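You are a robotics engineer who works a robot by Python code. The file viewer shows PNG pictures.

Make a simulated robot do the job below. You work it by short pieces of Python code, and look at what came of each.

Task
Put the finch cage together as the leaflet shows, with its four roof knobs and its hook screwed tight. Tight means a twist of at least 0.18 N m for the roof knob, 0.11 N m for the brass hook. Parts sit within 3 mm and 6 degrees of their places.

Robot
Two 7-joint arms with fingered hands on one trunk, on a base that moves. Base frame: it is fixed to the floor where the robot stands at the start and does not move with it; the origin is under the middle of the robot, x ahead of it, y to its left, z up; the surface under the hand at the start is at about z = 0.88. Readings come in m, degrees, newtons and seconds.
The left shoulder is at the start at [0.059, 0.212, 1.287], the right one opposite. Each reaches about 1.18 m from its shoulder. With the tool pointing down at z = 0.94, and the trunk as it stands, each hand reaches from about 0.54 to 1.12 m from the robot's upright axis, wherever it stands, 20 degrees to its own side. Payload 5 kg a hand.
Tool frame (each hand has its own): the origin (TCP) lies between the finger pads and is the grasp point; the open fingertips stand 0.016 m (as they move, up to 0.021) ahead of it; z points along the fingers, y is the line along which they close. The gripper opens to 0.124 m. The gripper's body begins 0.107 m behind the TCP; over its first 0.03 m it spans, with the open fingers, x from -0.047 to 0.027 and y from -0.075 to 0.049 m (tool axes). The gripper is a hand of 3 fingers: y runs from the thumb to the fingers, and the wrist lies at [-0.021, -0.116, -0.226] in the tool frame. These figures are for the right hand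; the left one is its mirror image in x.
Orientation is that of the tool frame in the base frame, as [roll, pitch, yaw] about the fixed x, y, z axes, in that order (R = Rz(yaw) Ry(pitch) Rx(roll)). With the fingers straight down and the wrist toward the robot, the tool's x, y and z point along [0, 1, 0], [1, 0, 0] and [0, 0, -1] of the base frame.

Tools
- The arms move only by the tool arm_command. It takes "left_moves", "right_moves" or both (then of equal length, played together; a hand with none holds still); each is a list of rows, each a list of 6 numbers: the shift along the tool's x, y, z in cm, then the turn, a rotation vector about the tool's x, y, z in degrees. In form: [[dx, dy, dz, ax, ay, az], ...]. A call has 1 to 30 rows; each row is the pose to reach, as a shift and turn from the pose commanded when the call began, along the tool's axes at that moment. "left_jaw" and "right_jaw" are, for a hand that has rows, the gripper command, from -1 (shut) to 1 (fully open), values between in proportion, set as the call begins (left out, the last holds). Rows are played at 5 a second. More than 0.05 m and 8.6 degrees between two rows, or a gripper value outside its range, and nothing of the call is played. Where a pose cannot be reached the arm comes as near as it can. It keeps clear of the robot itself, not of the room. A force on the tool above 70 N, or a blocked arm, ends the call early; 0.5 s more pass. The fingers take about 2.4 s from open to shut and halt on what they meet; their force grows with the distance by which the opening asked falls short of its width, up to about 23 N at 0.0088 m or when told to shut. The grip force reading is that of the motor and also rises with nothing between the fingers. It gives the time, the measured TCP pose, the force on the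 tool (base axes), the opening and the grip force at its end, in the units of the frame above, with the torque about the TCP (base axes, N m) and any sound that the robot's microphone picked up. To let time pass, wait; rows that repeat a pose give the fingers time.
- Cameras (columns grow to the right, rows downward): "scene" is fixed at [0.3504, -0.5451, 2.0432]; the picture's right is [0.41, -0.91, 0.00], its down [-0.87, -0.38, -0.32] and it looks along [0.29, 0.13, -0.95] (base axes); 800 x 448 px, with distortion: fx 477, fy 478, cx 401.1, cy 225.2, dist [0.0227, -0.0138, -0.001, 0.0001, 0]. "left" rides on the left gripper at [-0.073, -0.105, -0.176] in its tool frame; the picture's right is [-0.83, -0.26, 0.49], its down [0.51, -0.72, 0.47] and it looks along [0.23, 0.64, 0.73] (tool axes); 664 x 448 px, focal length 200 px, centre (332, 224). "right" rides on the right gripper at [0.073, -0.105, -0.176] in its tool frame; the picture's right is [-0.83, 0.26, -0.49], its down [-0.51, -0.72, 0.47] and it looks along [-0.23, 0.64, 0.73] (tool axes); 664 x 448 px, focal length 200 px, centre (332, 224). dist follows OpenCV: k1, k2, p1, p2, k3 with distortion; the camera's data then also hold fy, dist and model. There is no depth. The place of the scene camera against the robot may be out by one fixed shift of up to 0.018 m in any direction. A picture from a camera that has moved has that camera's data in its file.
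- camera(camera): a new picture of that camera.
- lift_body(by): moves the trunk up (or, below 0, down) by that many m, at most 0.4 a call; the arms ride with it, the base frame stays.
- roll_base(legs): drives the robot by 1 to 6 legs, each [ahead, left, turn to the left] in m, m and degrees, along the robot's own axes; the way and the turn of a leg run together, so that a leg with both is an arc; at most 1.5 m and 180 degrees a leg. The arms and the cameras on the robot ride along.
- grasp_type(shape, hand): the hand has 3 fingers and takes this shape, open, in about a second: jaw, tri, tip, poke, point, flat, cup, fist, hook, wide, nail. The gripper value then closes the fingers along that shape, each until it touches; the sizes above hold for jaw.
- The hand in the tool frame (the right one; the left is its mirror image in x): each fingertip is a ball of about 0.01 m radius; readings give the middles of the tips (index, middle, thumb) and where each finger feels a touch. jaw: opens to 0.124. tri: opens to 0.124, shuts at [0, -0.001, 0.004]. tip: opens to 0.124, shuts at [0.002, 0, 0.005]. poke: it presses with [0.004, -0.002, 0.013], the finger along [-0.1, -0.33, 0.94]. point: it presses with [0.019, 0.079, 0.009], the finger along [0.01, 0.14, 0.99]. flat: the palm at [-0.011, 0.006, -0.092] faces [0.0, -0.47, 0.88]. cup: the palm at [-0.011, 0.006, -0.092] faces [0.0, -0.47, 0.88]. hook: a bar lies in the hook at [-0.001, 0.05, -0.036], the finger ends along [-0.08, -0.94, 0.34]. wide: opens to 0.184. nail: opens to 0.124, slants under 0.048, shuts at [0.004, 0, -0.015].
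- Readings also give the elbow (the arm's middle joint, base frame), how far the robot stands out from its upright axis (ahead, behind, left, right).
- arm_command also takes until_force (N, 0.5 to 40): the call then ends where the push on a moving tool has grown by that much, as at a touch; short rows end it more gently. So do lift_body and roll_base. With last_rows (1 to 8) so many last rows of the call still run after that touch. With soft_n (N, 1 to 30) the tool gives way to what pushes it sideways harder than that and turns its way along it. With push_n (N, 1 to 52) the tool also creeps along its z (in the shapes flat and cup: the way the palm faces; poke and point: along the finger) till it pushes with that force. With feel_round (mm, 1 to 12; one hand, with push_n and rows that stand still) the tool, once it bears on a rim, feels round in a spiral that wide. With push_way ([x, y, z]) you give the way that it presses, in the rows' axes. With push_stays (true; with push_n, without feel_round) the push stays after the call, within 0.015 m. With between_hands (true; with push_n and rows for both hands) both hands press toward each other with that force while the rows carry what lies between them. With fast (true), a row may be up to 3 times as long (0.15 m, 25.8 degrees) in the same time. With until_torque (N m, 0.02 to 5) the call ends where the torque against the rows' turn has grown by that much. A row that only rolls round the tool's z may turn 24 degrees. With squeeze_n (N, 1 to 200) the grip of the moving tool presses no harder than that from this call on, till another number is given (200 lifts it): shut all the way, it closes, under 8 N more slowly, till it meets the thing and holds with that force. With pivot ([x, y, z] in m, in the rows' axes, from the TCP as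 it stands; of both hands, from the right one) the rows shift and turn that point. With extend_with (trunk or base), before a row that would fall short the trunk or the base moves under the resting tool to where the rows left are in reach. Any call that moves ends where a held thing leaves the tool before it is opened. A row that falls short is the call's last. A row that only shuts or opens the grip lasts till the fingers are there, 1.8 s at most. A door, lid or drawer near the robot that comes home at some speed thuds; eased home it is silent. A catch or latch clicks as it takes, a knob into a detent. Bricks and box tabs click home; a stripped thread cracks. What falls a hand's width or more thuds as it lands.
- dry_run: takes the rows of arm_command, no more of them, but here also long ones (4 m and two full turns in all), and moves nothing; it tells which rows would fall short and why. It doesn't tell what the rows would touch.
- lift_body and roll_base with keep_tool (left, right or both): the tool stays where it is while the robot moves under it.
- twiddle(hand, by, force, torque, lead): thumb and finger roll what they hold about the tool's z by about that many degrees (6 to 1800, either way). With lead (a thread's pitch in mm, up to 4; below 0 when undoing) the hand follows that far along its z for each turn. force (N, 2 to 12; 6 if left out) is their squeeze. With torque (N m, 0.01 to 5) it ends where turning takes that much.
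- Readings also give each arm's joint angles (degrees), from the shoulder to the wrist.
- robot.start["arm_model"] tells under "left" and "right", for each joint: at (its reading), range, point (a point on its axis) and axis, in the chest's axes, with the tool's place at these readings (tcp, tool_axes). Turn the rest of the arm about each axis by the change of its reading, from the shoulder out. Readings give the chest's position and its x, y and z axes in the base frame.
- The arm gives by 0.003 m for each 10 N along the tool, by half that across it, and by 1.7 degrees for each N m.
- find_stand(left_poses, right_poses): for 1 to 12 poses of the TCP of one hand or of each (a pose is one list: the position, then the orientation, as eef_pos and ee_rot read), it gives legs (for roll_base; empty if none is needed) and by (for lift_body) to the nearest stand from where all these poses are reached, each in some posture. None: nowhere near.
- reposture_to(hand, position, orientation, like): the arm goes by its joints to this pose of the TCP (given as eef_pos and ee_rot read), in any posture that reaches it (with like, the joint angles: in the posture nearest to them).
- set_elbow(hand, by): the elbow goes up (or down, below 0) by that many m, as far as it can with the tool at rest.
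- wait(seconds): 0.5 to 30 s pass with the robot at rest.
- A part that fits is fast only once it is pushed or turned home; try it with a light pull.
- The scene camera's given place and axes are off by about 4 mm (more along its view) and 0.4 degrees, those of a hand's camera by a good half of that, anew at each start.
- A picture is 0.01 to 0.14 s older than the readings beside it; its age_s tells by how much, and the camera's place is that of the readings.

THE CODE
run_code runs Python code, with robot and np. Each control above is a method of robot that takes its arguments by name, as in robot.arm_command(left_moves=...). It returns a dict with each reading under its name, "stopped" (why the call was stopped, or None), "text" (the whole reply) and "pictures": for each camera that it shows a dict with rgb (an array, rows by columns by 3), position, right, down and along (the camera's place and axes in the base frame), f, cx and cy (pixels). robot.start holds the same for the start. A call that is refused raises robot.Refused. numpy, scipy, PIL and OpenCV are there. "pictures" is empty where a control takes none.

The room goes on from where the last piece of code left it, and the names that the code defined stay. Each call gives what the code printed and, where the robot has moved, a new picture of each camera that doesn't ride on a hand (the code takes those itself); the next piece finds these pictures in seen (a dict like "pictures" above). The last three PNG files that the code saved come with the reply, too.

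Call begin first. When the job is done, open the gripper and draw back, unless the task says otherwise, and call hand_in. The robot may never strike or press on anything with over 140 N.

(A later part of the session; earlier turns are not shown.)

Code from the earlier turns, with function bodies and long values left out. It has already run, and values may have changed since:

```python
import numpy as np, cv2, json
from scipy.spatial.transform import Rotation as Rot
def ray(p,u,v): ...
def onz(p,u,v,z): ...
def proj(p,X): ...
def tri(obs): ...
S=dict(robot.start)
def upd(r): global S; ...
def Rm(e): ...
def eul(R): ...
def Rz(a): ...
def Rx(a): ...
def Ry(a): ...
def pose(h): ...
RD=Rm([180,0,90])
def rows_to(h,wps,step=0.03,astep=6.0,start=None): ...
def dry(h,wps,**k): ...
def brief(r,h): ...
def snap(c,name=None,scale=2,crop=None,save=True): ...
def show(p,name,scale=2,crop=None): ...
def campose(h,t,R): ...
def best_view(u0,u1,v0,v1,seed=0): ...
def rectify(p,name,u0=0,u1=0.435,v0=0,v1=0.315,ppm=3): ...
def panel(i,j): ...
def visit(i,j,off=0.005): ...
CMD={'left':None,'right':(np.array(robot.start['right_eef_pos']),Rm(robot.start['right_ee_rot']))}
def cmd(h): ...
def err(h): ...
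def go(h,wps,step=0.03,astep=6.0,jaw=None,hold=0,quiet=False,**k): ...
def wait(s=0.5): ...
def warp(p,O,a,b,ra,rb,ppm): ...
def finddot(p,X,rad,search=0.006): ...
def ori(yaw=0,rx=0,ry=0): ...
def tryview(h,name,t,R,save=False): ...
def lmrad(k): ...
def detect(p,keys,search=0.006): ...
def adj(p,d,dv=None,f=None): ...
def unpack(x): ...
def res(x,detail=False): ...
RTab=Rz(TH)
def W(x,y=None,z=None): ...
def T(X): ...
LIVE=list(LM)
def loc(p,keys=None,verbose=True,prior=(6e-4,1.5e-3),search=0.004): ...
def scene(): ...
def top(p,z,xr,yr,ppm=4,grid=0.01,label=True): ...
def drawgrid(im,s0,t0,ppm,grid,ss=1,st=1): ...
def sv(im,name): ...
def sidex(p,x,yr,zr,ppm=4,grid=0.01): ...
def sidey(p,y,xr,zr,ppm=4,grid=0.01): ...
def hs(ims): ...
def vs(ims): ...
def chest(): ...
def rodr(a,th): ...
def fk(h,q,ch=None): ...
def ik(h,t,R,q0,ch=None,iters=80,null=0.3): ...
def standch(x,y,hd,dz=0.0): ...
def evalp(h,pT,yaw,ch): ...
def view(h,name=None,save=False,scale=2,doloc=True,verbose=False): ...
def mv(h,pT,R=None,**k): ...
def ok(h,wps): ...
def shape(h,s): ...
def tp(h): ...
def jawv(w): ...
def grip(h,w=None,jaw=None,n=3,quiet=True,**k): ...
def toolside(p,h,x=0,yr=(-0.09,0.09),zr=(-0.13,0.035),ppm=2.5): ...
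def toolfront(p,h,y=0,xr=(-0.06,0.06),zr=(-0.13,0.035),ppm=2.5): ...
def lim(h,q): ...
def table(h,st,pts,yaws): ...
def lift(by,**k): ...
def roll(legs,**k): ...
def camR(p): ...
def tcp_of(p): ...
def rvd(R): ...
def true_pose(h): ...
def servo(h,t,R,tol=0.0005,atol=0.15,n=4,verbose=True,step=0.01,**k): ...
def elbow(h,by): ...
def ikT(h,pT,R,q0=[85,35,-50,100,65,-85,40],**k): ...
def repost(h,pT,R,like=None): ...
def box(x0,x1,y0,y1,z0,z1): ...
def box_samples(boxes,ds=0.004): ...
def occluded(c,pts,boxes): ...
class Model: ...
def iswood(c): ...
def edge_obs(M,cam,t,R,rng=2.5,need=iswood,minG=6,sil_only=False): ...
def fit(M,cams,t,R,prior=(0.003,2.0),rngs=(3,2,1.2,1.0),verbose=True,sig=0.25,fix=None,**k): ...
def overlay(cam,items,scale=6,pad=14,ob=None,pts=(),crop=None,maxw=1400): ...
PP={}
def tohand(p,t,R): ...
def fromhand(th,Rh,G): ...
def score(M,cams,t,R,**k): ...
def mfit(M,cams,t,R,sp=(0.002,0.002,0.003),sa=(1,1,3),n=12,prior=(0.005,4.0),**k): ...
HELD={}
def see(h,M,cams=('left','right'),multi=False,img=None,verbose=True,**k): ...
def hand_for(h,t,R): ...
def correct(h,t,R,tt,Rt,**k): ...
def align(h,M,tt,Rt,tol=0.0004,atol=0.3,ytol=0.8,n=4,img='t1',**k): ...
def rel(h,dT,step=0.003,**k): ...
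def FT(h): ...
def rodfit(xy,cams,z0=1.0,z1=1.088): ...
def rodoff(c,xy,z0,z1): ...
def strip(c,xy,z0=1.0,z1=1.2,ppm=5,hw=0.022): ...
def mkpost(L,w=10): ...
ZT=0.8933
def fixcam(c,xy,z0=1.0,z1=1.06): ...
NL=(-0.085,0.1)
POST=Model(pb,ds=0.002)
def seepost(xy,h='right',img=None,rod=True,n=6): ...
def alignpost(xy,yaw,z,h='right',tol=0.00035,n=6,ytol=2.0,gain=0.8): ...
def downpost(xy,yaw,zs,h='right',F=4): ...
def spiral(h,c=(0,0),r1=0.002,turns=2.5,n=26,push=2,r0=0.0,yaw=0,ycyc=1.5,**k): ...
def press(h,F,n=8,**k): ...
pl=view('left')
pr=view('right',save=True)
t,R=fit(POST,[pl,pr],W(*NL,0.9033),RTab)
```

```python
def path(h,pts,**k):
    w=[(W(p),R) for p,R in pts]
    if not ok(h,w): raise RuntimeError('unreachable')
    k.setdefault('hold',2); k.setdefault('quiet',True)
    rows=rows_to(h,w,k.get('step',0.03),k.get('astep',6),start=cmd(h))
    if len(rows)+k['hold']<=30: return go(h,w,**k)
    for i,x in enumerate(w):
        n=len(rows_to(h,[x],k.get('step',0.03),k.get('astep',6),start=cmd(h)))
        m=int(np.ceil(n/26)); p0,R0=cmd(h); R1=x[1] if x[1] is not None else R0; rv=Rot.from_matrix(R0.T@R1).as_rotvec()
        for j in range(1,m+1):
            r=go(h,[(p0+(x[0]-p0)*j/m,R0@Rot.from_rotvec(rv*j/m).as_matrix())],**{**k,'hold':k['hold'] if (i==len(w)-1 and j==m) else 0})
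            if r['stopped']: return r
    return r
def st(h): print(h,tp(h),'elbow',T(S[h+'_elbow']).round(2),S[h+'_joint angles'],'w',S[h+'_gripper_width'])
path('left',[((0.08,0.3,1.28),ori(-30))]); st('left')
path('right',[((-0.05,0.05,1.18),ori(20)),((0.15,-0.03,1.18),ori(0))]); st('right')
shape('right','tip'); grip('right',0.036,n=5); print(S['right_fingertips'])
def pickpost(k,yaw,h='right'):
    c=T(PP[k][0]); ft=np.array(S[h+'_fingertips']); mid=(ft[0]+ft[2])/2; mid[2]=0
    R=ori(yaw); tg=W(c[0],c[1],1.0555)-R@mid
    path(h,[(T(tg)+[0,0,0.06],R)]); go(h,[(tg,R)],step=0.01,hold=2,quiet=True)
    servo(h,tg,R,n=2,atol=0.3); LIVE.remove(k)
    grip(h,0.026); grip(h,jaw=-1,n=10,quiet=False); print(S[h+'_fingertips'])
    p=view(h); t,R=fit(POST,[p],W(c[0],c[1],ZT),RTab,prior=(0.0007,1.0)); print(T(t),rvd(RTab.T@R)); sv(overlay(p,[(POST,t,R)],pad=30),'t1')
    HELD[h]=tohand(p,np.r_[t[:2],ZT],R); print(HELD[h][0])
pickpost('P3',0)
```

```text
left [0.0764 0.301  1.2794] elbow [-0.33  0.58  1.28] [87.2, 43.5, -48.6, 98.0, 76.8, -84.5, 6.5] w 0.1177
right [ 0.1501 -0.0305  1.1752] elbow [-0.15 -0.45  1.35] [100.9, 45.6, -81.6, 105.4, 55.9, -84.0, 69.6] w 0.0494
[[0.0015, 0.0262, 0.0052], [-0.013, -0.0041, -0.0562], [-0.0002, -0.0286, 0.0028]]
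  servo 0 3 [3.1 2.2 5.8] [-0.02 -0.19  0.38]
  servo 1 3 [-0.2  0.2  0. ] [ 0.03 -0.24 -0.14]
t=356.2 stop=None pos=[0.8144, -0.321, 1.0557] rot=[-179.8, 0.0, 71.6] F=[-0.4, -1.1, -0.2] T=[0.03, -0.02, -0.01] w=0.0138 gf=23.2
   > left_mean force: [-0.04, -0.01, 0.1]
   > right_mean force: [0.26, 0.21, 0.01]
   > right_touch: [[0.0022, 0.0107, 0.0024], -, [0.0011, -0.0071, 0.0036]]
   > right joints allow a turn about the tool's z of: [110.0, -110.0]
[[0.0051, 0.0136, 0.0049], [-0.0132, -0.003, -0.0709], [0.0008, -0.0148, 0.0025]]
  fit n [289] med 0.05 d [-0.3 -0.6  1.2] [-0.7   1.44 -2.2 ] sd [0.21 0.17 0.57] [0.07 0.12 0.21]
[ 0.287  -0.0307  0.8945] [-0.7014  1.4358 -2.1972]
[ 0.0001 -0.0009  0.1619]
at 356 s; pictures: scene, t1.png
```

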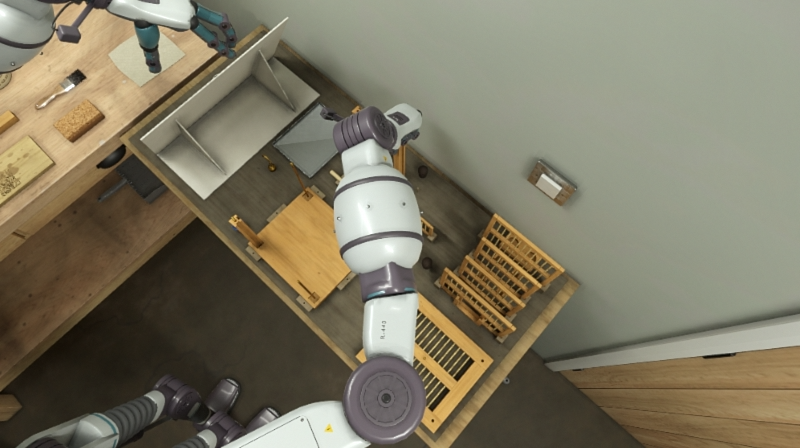

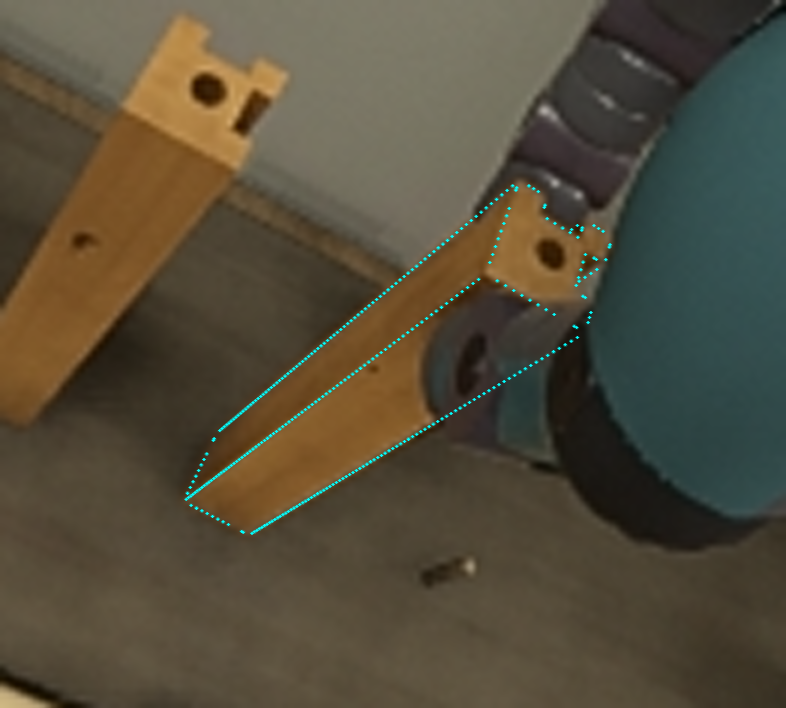

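```python
r=rel('right',(0,0,0.045),step=0.004,hold=2,until_force=6)
p=view('right'); t,R=fit(POST,[p],*fromhand(*tcp_of(p),HELD['right']),prior=(0.001,1.0)); print(T(t),rvd(RTab.T@R)); sv(overlay(p,[(POST,t,R)],pad=30),'t2')
g=tohand(p,t,R); HELD['right']=(np.r_[g[0][:2],HELD['right'][0][2]],g[1])
NR=(-0.085,-0.1);FL=(0.085,0.1);FR=(0.085,-0.1)
if not r['stopped']:
    th,Rh=hand_for('right',W(*NR,1.11),RTab@Rz(90))
    path('right',[((0.24,-0.04,1.15),ori(0)),((0.2,-0.06,1.3),ori(10)),((0.0,-0.1,1.3),ori(70)),(T(th)+[0,0,0.02],Rh),(T(th),Rh)],step=0.025); st('right')
    path('left',[((-0.07,0.1,1.22),ori(-30))]); st('left')
    seepost(NR,img='t1')
```

```text
t=361.4 stop=None pos=[0.8155, -0.3209, 1.1] rot=[-179.8, 0.1, 71.5] F=[-0.2, -0.7, -0.8] T=[0.02, -0.03, 0.04] w=0.013 gf=22.9
   > left_mean force: [-0.13, 0.24, -0.58]
   > right_mean force: [-0.1, 0.25, -0.59]
   > right_touch: [[0.0015, 0.0124, 0.0027], -, [0.0037, -0.0063, 0.003]]
   > right joints allow a turn about the tool's z of: [110.0, -110.0]
   err [-1.1 -1.7 -6.3] [ 0.05  0.4  -0.4 ]
  fit n [289] med 0.06 d [-0.  -2.5  1.6] [-1.34  0.45 -2.85] sd [0.2  0.14 0.58] [0.05 0.1  0.21]
[ 0.288  -0.0334  0.9398] [-2.106   1.8839 -5.062 ]
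right [-0.0821 -0.102   1.2691] elbow [-0.27 -0.57  1.34] [96.1, 65.3, -63.8, 117.6, 118.8, -76.8, -30.3] w 0.0133
left [-0.0709  0.1016  1.2174] elbow [-0.31  0.55  1.24] [83.4, 37.4, -55.3, 126.1, 65.4, -88.6, 37.9] w 0.1177
  post [   2.4    3.1 1107.5] [-0.36 -1.02 89.6 ] inhand [ -6.8   0.8 161.9] [-3.41  1.19 -5.3 ] 248
at 371 s; pictures: scene, t2.png, t1.png
```

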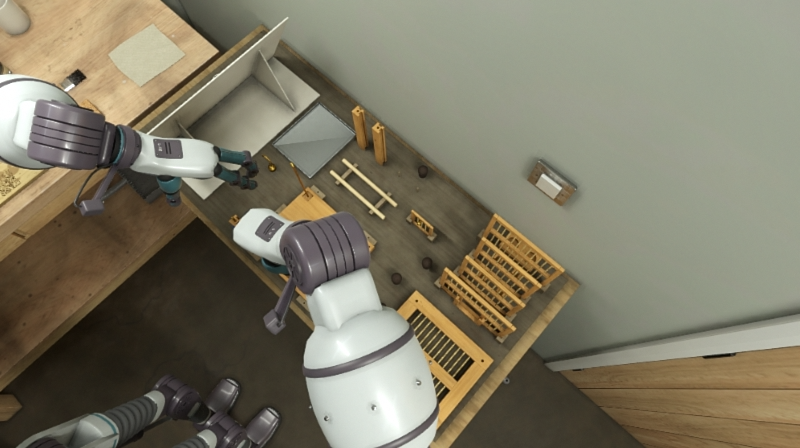

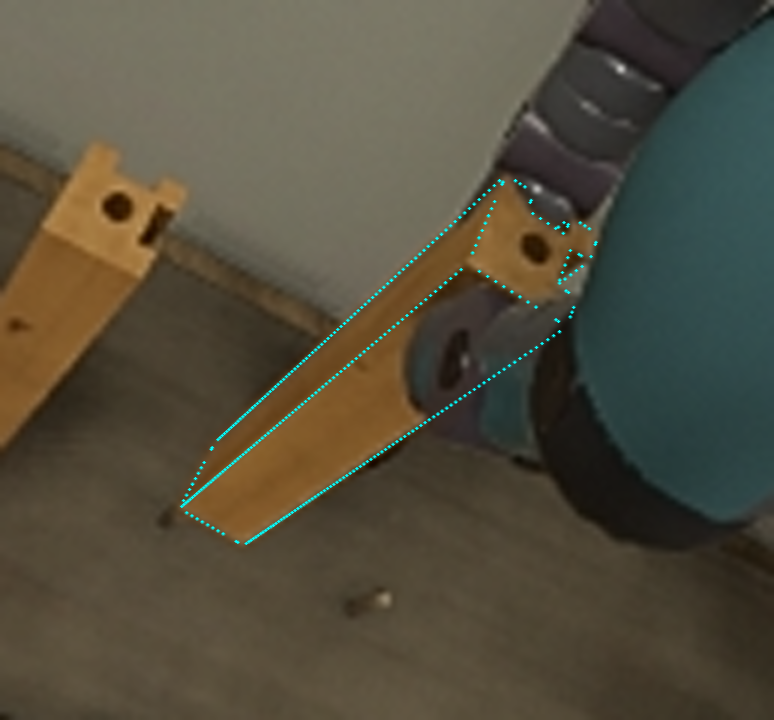

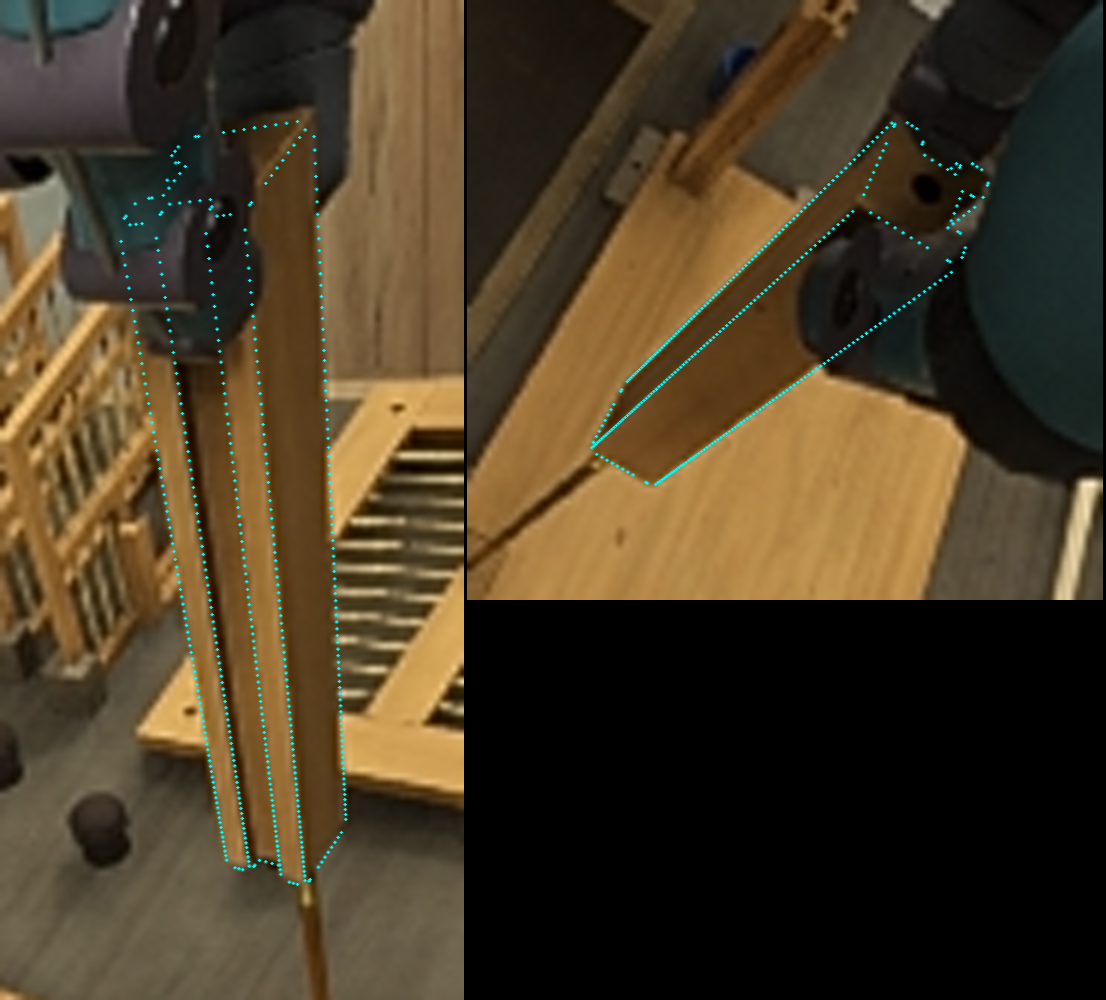

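```python
def sync(h): CMD[h]=None
def feed(xy,yaw,h='right'):
    alignpost(xy,yaw,1.0995,h=h,tol=0.0005,n=4)
    r=rel(h,(0,0,-0.014),step=0.002,until_force=2.5,hold=1,quiet=True)
    for i in range(3):
        t,R=seepost(xy,h,img='t1')
        if t[2]<1.0915: return True
        e=np.array(xy)-T(t)[:2]; spiral(h,e,0.0018)
    t,R=seepost(xy,h,img='t1'); return t[2]<1.0915
print(feed(NR,90))
```

```text
post [   2.3    2.8 1107.4] [-0.28 -1.06 89.64] inhand [ -6.6   0.5 161.9] [-3.39  1.1  -5.25] 248
  post [   1.9   -0.2 1098.9] [-0.14 -0.29 90.1 ] inhand [ -6.4   0.6 161.9] [-3.41  1.02 -5.3 ] 249
  post [   0.7   -2.4 1099.9] [-0.95  0.33 90.1 ] inhand [ -6.3  -2.  161.9] [-3.51  1.88 -5.3 ] 254
  post [  -0.6   -0.9 1098.5] [-0.02  0.36 89.48] inhand [ -6.6  -2.  161.9] [-3.5   2.12 -5.44] 247
  post [  -0.7   -0.8 1099.4] [-0.04  0.35 89.53] inhand [ -6.5  -2.1 161.9] [-3.49  2.05 -5.36] 246
  post [  -0.7    0.4 1085.4] [ 0.01  0.26 89.63] inhand [ -6.8  -1.9 161.9] [-3.58  2.04 -5.3 ] 250
True
at 387 s; pictures: scene, t1.png
```

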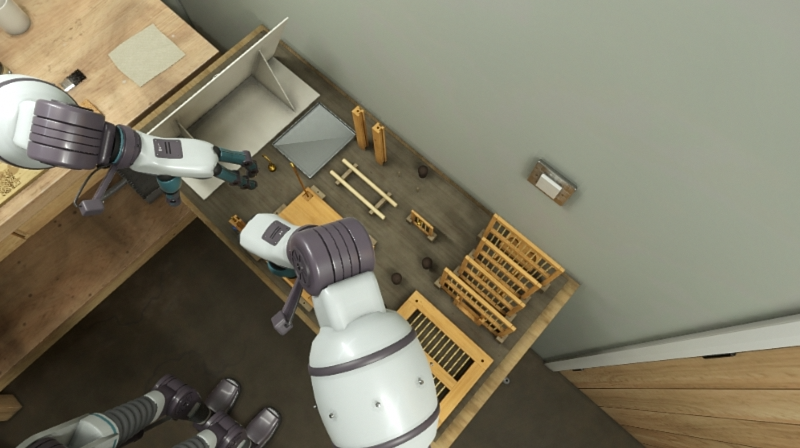

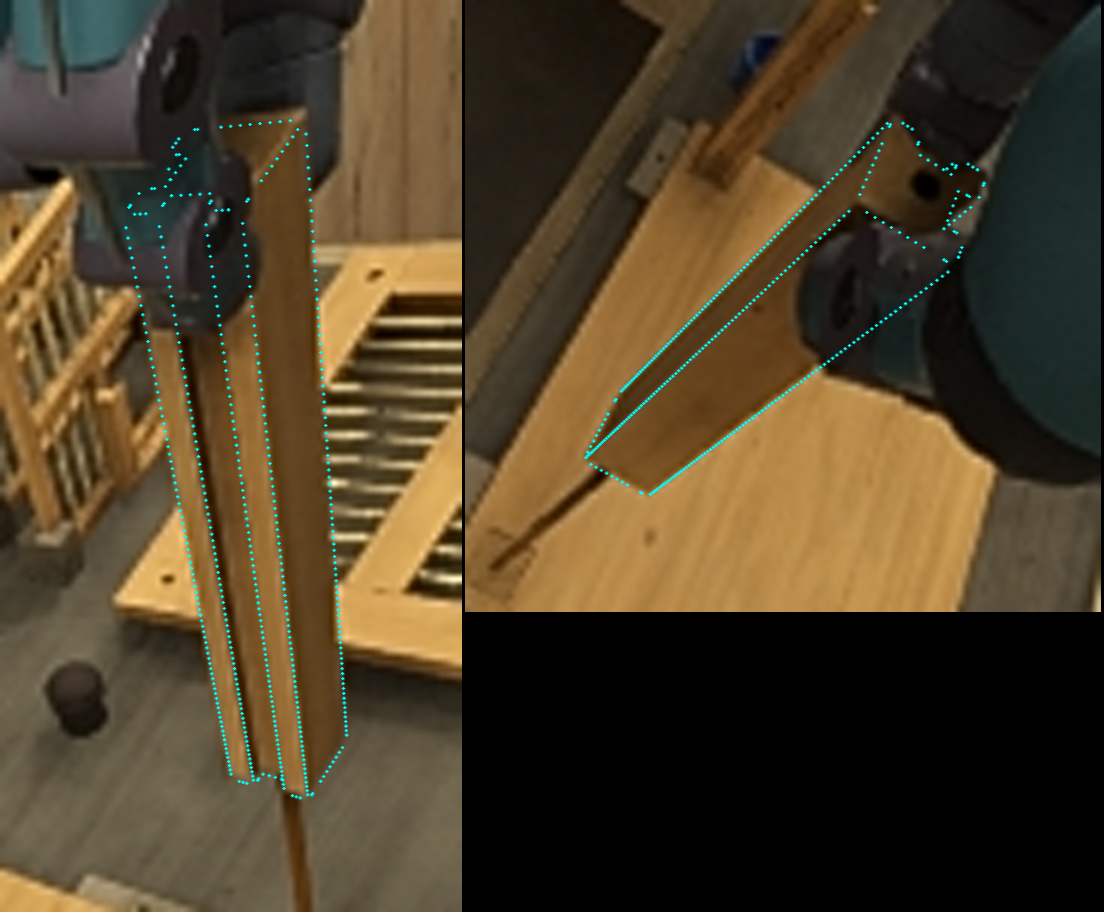

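```python
def seatpost(xy,yaw,h='right'):
    okk=downpost(xy,yaw,[1.03,0.97,0.915],h=h)
    if not okk: return False
    downpost(xy,yaw,[0.898],h=h,F=3)
    for i in range(2):
        t,R=seepost(xy,h,rod=False,img='t1')
        if t[2]<0.9052: return True
        spiral(h,np.array(xy)-T(t)[:2],0.0012,yaw=2)
    t,R=seepost(xy,h,rod=False,img='t1'); return t[2]<0.9052
print(seatpost(NR,90))
```

```text
post [  -0.6    0.7 1085.5] [-0.08  0.3  89.65] inhand [ -7.   -1.6 161.9] [-3.6   2.11 -5.28] 250
  z 1.03 F [-0.   0.4 -0.1] [0.0, -0.01, 0.01]
  post [   0.     1.1 1029.5] [ 0.1  -0.83 89.91] inhand [ -7.5  -0.8 161.9] [-3.86  1.52 -5.49] 242
  z 0.97 F [ 0.2  0.4 -0. ] [-0.01, -0.01, 0.0]
  post [ -0.4   0.4 971.4] [ 0.08 -0.04 89.92] inhand [ -7.5  -0.8 161.9] [-3.85  1.58 -5.52] 228
  z 0.915 F [-0.2 -0.4 -0.7] [-0.01, 0.0, 0.02]
  post [ -0.2  -0.6 915.6] [-0.24  0.53 89.71] inhand [ -7.   -2.  161.9] [-3.71  2.13 -5.75] 218
t=410.3 stop=stopped in row 5 (right hand): the force on the tool changed by as much as was asked; the commanded pose now lies on the row's line, as far along as the tool got pos=[0.438, -0.2745, 1.0674] rot=[178.2, -3.9, 167.5] F=[-0.2, 0.3, -0.1] T=[-0.01, 0.01, 0.02] w=0.0124 gf=23.1
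   > right_touch: [[0.0019, 0.0118, 0.0032], -, [0.0035, -0.0063, 0.0035]]
   > right joints allow a turn about the tool's z of: [180.0, -160.0]
   > stopped in row 5 (right hand): the force on the tool changed by as much as was asked; the commanded pose now lies on the row's line, as far along as the tool got
   err [-1.3 -0.   4.8] [-0.32  0.69 -0.29]
  z 0.898 F [-0.3  0.2 -0.1] [-0.01, 0.01, 0.02]
  post [ -0.4  -0.8 905.7] [-0.09  0.31 90.11] inhand [ -7.2  -1.6 161.9] [-3.73  1.96 -5.84] 219
t=417.9 stop=None pos=[0.4375, -0.2732, 1.064] rot=[177.8, -3.6, 167.4] F=[-0.4, 0.2, 1.5] T=[0.01, 0.02, 0.0] w=0.0123 gf=22.9
   > left_mean force: [0.21, 0.13, -0.17]
   > right_mean force: [0.28, 0.38, 1.8]
   > right_touch: [[0.0018, 0.0125, 0.003], -, [0.0024, -0.0061, 0.0031]]
   > right joints allow a turn about the tool's z of: [180.0, -160.0]
  sank 3.4
  post [ -0.2   0.  901.7] [-0.13  0.26 89.9 ] inhand [ -7.   -2.  161.9] [-3.63  2.21 -6.  ] 213
True
at 418 s; pictures: scene, t1.png
```

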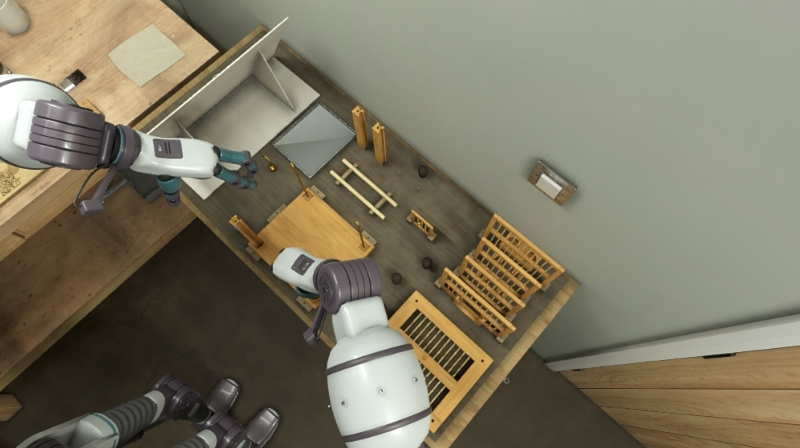

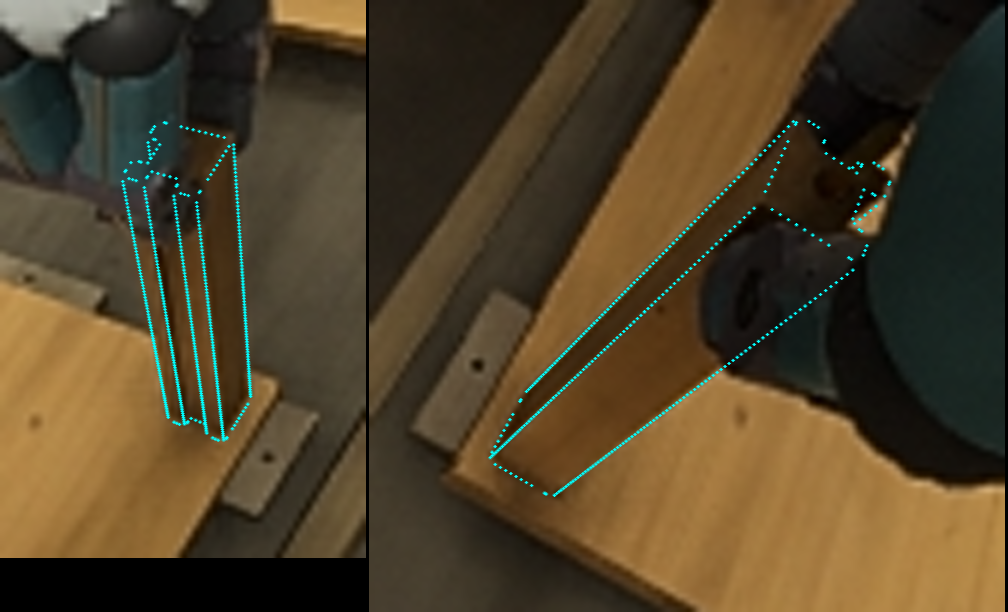

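```python
def finishpost(xy,yaw,h='right'):
    press(h,6); grip(h,0.036,n=6,quiet=False)
    rel(h,(0,0,0.075),step=0.015,quiet=True,hold=1); sync(h)
    pl=view('left');pr=view('right')
    t,R=fit(POST,[pl,pr],W(*xy,0.9033),RTab@Rz(yaw)); print('seated',T(t),rvd(RTab.T@R@Rz(-yaw)))
    sv(hs([overlay(c,[(POST,t,R)],pad=20,maxw=700) for c in [pl,pr]]),'t2')
finishpost(NR,90)
path('left',[((0.0,0.3,1.28),ori(-30))]); st('left')
path('right',[((-0.05,-0.1,1.18),ori(80)),((0.17,0.0,1.18),ori(10))]); st('right'); sync('right')
pickpost('P1',0)
```

```text
t=422.3 stop=None pos=[0.438, -0.273, 1.0637] rot=[177.7, -3.6, 167.5] F=[-0.8, -0.5, 6.4] T=[0.04, 0.02, 0.01] w=0.0123 gf=22.7
   > left_mean force: [0.13, 0.01, 0.02]
   > right_mean force: [-0.09, -0.09, 5.28]
   > right_touch: [[0.0016, 0.0116, 0.0036], -, [0.004, -0.0058, 0.0025]]
   > right joints allow a turn about the tool's z of: [180.0, -160.0]
  sank 0.3
t=425.1 stop=None pos=[0.4397, -0.2731, 1.0629] rot=[177.8, -3.6, 167.4] F=[-0.2, 0.0, 0.3] T=[-0.02, 0.0, -0.03] w=0.0349 gf=0.0
   > left_mean force: [0.02, 0.14, -0.08]
   > right_mean force: [-0.07, -0.37, 0.21]
   > right joints allow a turn about the tool's z of: [180.0, -160.0]
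  fit n [452, 306] med 0.12 d [0.7 0.5 1.6] [-0.1   0.28  0.45] sd [0.14 0.06 0.23] [0.03 0.07 0.19]
seated [-0.0855 -0.0993  0.9049] [-0.282  -0.0957  0.4452]
left [-0.0008  0.2984  1.2787] elbow [-0.38  0.62  1.27] [84.4, 50.3, -46.4, 110.2, 79.5, -85.1, 12.5] w 0.1177
right [0.171  0.0008 1.1794] elbow [-0.14 -0.42  1.32] [96.1, 42.1, -75.0, 100.1, 56.5, -80.3, 56.1] w 0.0349
  servo 0 None [ 1.  -0.2 -1.7] [-0.18  0.22  0.18]
  servo 1 None [-1.1 -1.2 -0.3] [ 0.11 -0.14  0.17]
  servo 2 None [ 0.7 -0.1 -0.4] [ 0.02  0.19 -0.1 ]
t=445.1 stop=None pos=[0.8539, -0.1969, 1.0566] rot=[179.8, 0.3, 71.5] F=[0.2, 0.0, -0.1] T=[-0.09, -0.01, -0.02] w=0.0136 gf=23.4
   > left_mean force: [-0.1, -0.09, 0.06]
   > right_mean force: [0.11, -0.22, -0.03]
   > right_touch: [[0.0031, 0.0108, 0.0026], -, [-0.0001, -0.0078, 0.0021]]
   > right joints allow a turn about the tool's z of: [80.0, -100.0]
[[0.0027, 0.0127, 0.0034], [-0.0135, -0.0032, -0.0711], [-0.0021, -0.0152, 0.0022]]
  fit n [292] med 0.04 d [0.1 1.  0.3] [ 0.47  0.61 14.8 ] sd [0.21 0.17 0.5 ] [0.09 0.11 0.21]
[0.2875 0.1007 0.8936] [ 0.474   0.6116 14.8048]
[ 0.0026 -0.0006  0.1619]
at 445 s; pictures: scene, t2.png, t1.png
```

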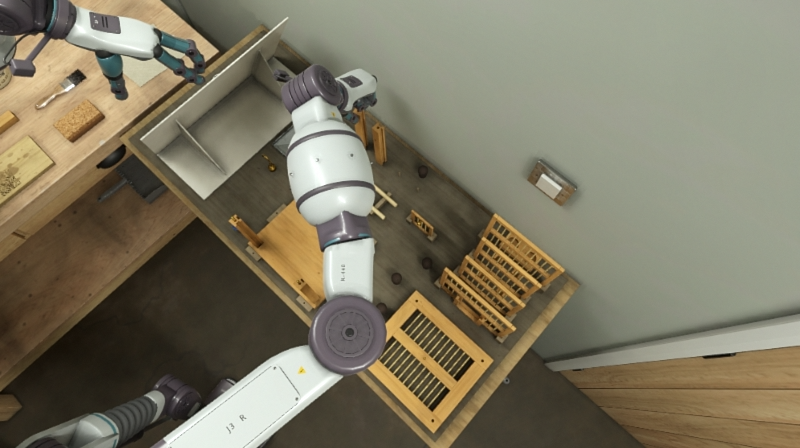

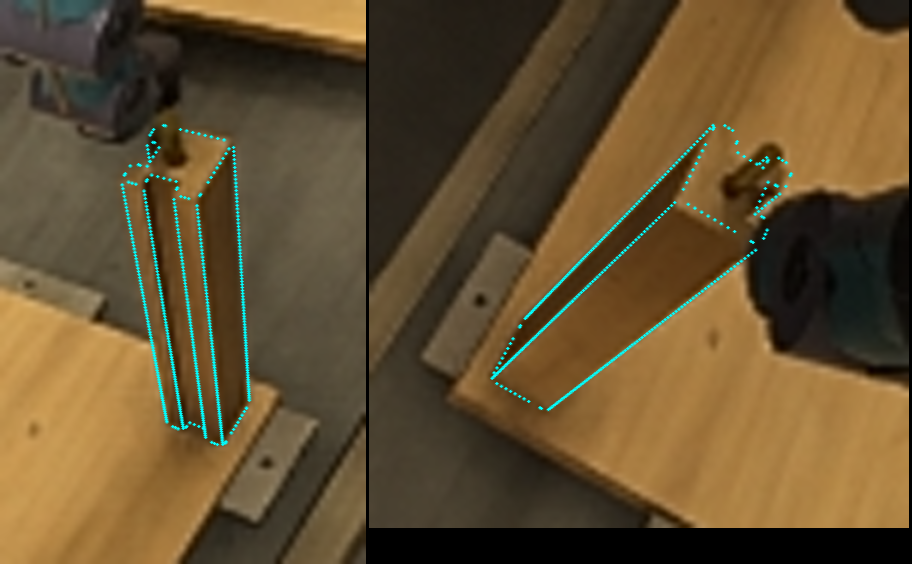

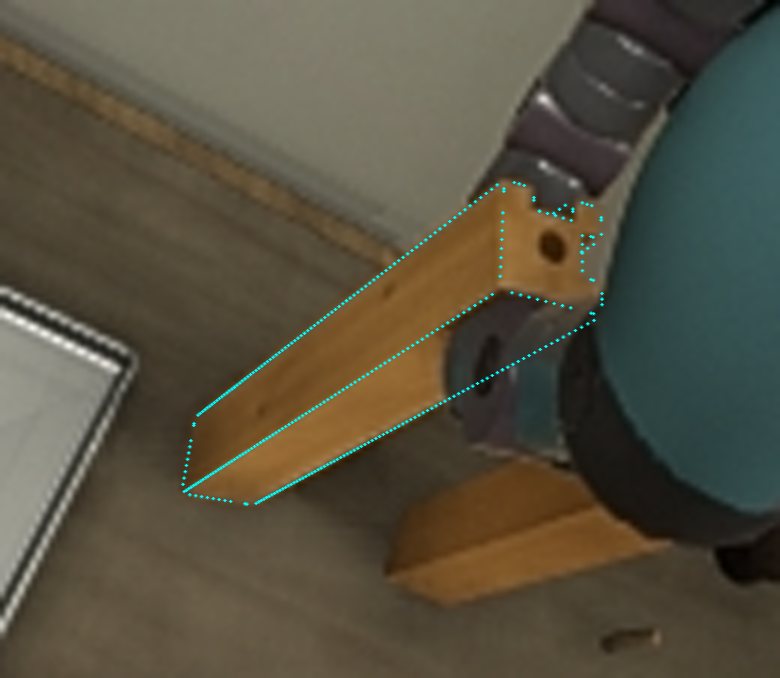

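```python
def liftpost(h='right'):
    r=rel(h,(0,0,0.045),step=0.004,hold=2,until_force=6,quiet=True); sync(h)
    p=view(h); t,R=fit(POST,[p],*fromhand(*tcp_of(p),HELD[h]),prior=(0.001,1.0)); print(T(t),rvd(RTab.T@R)); sv(overlay(p,[(POST,t,R)],pad=30),'t2')
    g=tohand(p,t,R); HELD[h]=(np.r_[g[0][:2],HELD[h][0][2]],g[1]); assert not r['stopped']
liftpost()
th,Rh=hand_for('right',W(*FR,1.11),RTab@Rz(150))
path('right',[((0.24,0.1,1.15),ori(0)),((0.2,0.05,1.3),ori(20)),((0.13,-0.08,1.3),ori(90)),(T(th)+[0,0,0.02],Rh),(T(th),Rh)],step=0.025); st('right'); sync('right')
path('left',[((-0.02,0.1,1.22),ori(-20))]); st('left'); sync('left')
seepost(FR,img='t1')
```

```text
fit n [295] med 0.05 d [-2.7  0.1  1.3] [ -0.95   1.51 -11.79] sd [0.14 0.19 0.55] [0.07 0.08 0.22]
[0.2838 0.0998 0.94  ] [-0.613   2.0608  3.0107]
right [ 0.0888 -0.1003  1.2695] elbow [-0.13 -0.41  1.37] [104.0, 39.9, -74.0, 73.1, 127.2, -112.1, -90.4] w 0.0138
left [-0.0236  0.1016  1.2179] elbow [-0.28  0.53  1.24] [84.6, 33.9, -56.9, 120.3, 59.8, -91.3, 43.8] w 0.1177
   rod not used 2.35 6.3
  post [  -9.3    6.3 1108.4] [-16.51   4.93 146.12] inhand [  0.9   7.4 161.9] [-0.6  15.33 -0.38] 116
at 464 s; pictures: scene, t2.png, t1.png
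```

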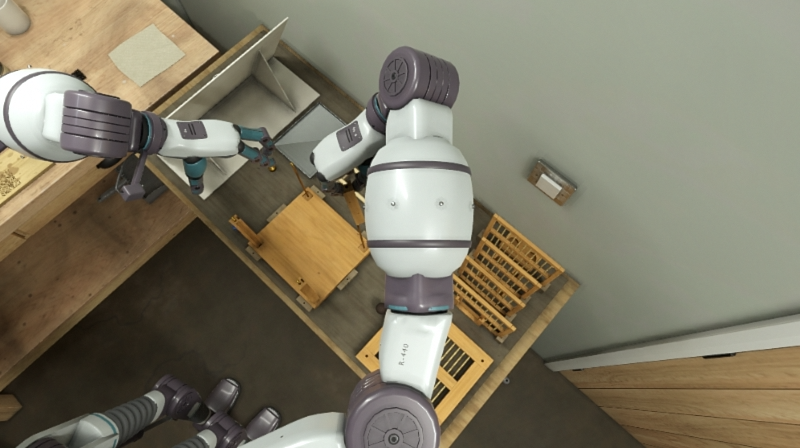

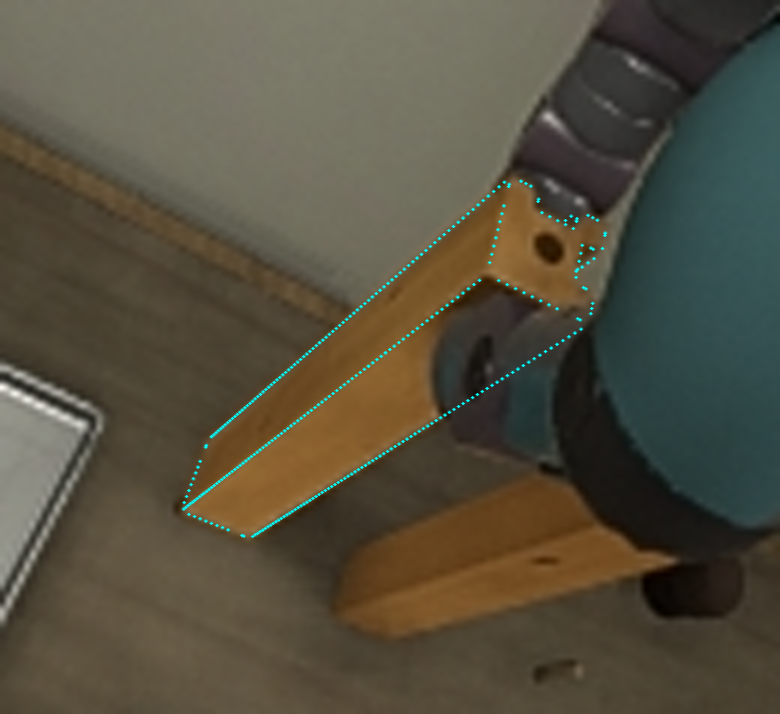

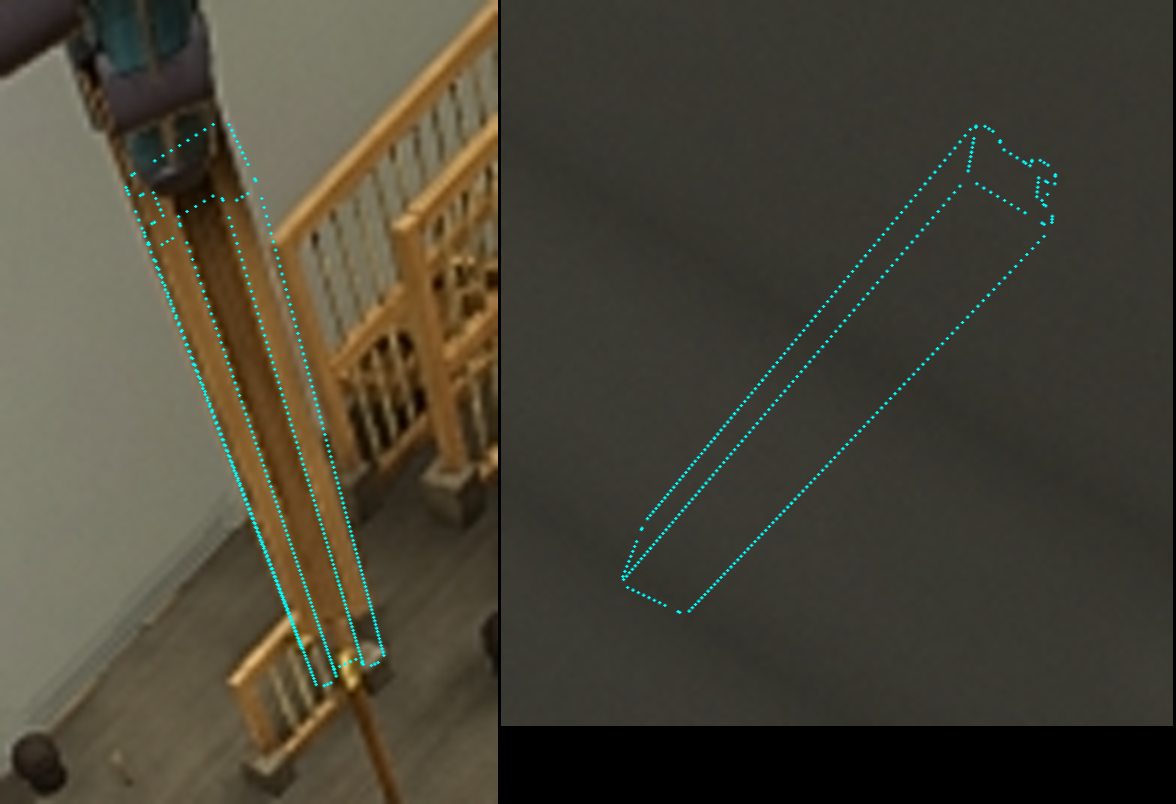

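```python
print(S['text'])
HELD['right']=(np.array([0.0015,-0.004,0.1619]),RD.T@Rot.from_rotvec(np.radians([-0.6,2.0,3.0])).as_matrix())
th,Rh=hand_for('right',W(*FR,1.112),RTab@Rz(105))
path('right',[(T(th),Rh)],step=0.02); st('right'); sync('right')
path('left',[((0.0,0.1,1.22),ori(-5))]); st('left'); sync('left')
seepost(FR,img='t1',n=12)
```

```text
time: 463.7
left_eef_pos: [0.5588, -0.0958, 1.2179]
left_ee_rot: [179.9, -0.1, 50.8]
left_wrist_force: [0.2, -0.3, 0.0]
left_mean force: [0.09, -0.03, -0.23]
left_ft_torque: [0.01, -0.01, -0.03]
left_gripper_width: 0.1177
left_grip_force: 0.1
left_shape: jaw
left_fingertips: [[-0.0076, 0.0673, 0.0051], [0.0166, 0.0712, 0.0041], [-0.0005, -0.0727, 0.0014]]
left_joint angles: [84.6, 33.9, -56.9, 120.3, 59.8, -91.3, 43.8]
left_elbow: [0.4483, 0.3879, 1.2431]
right_eef_pos: [0.6015, -0.3232, 1.2692]
right_ee_rot: [177.5, -0.6, -141.2]
right_wrist_force: [0.2, -0.6, -0.4]
right_mean force: [-0.2, 0.12, -0.23]
right_ft_torque: [0.0, 0.01, 0.01]
right_gripper_width: 0.0138
right_grip_force: 22.3
right_shape: tip
right_fingertips: [[0.0027, 0.0127, 0.0034], [-0.0135, -0.0032, -0.0711], [0.0001, -0.0147, 0.0019]]
right_touch: [[0.0032, 0.0124, 0.0042], -, [0.0015, -0.0077, 0.0027]]
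right_joint angles: [103.8, 39.8, -74.0, 73.0, 127.1, -112.1, -90.5]
right_elbow: [0.2902, -0.5461, 1.3674]
left joints allow a turn about the tool's z of: [210.0, -150.0]
trunk travel left (down, up): [-0.537, 0.026]
robot x, y, heading: [-0.0406, 0.003, -8.7]
stands out: [0.859, 0.26, 0.544, 0.581]
chest position: [-0.0345, 0.0017, 1.3593]
chest axes: [[0.9639, -0.1465, -0.2226], [0.1503, 0.9886, 0.0001], [0.22, -0.0335, 0.9749]]
right [ 0.089  -0.1021  1.2755] elbow [-0.19 -0.49  1.37] [104.6, 52.1, -75.4, 87.9, 122.2, -83.3, -53.5] w 0.0139
left [0.0018 0.1001 1.2216] elbow [-0.26  0.5   1.26] [87.1, 30.4, -59.4, 118.1, 52.9, -98.9, 58.2] w 0.1177
  post [   6.    -4.2 1113.1] [ -3.22  -0.17 106.41] inhand [ -1.4  -9.5 161.9] [-1.88  3.88  4.41] 122
at 470 s; pictures: scene, t1.png
```

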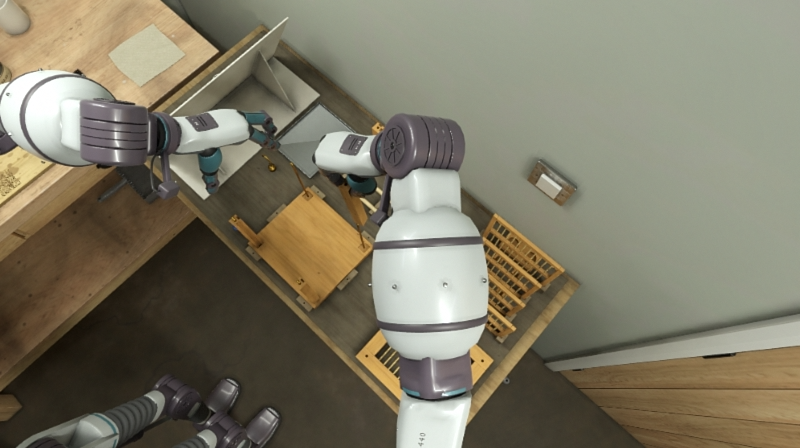

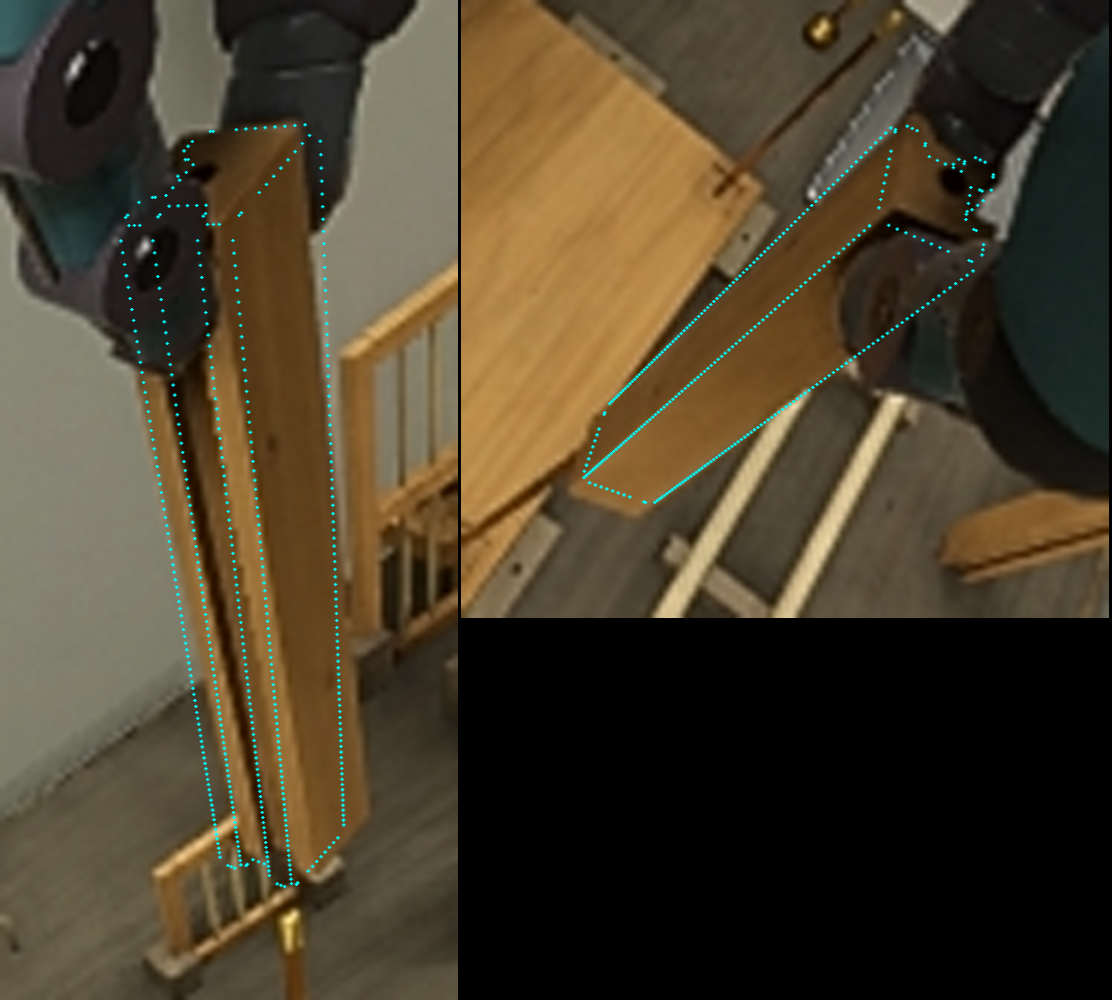

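```python
def refind(M,h='right',sp=(0.004,0.004,0.001),sa=(1.5,1.5,3),n=30,keepz=False,**k):
    ps=see.ps; th,Rh=tcp_of(ps[h]); cl=list(ps.values())
    t,R=mfit(M,cl,*fromhand(th,Rh,HELD[h]),sp=sp,sa=sa,n=n,**k); g=tohand(ps[h],t,R)
    HELD[h]=(np.r_[g[0][:2],HELD[h][0][2]],g[1]) if keepz else g
    print(T(t),rvd(RTab.T@R),g[0]); sv(hs([overlay(c,[(M,t,R)],pad=20,maxw=700) for c in cl]),'t2'); return t,R
t,R=refind(POST)
```

```text
score 479.8  fit n [426, 267] med 0.13 d [ 0.  0. -0.] [0. 0. 0.] sd [0.06 0.05 0.09] [0.03 0.03 0.16]
[ 0.0886 -0.1094  1.1147] [ -4.229    3.0066 106.6833] [ 0.002  -0.014   0.1601]
at 470 s; pictures: t2.png
```

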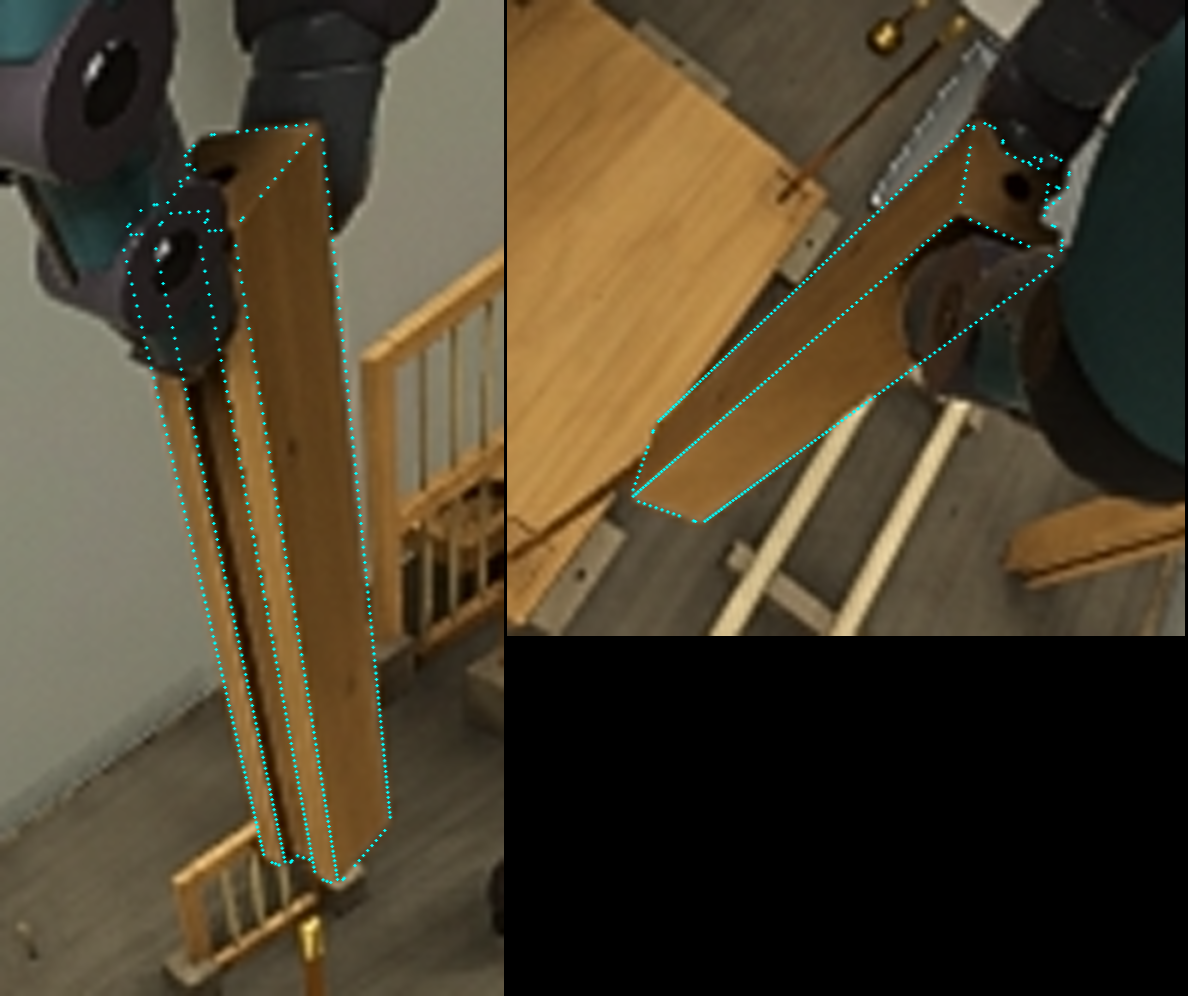

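```python
print(feed(FR,105))
```

```text
post [   4.8  -10.2 1114.7] [ -4.47   3.1  107.31] inhand [  1.1 -14.9 160.1] [-0.36  6.49  5.34] 253
  post [  -1.     0.2 1098.6] [  0.44   0.26 105.27] inhand [  1.2 -15.1 160.1] [-0.25  6.42  5.55] 229
  post [  -0.6   -0.8 1099.5] [  0.51   0.41 105.55] inhand [  1.6 -15.2 160.1] [-0.09  6.52  5.8 ] 229
  post [   0.8    2.1 1099.6] [  0.75  -0.99 105.  ] inhand [  1.5 -13.  160.1] [-0.18  5.4   5.77] 226
  post [  -1.3    0.7 1099.8] [  0.31  -0.13 104.39] inhand [  2.1 -12.3 160.1] [-0.16  5.15  5.16] 236
  post [   0.2    0.4 1085.8] [ -0.44   0.03 104.28] inhand [  1.2 -14.1 160.1] [-0.52  5.66  5.04] 240
True
at 487 s; pictures: scene, t1.png
```

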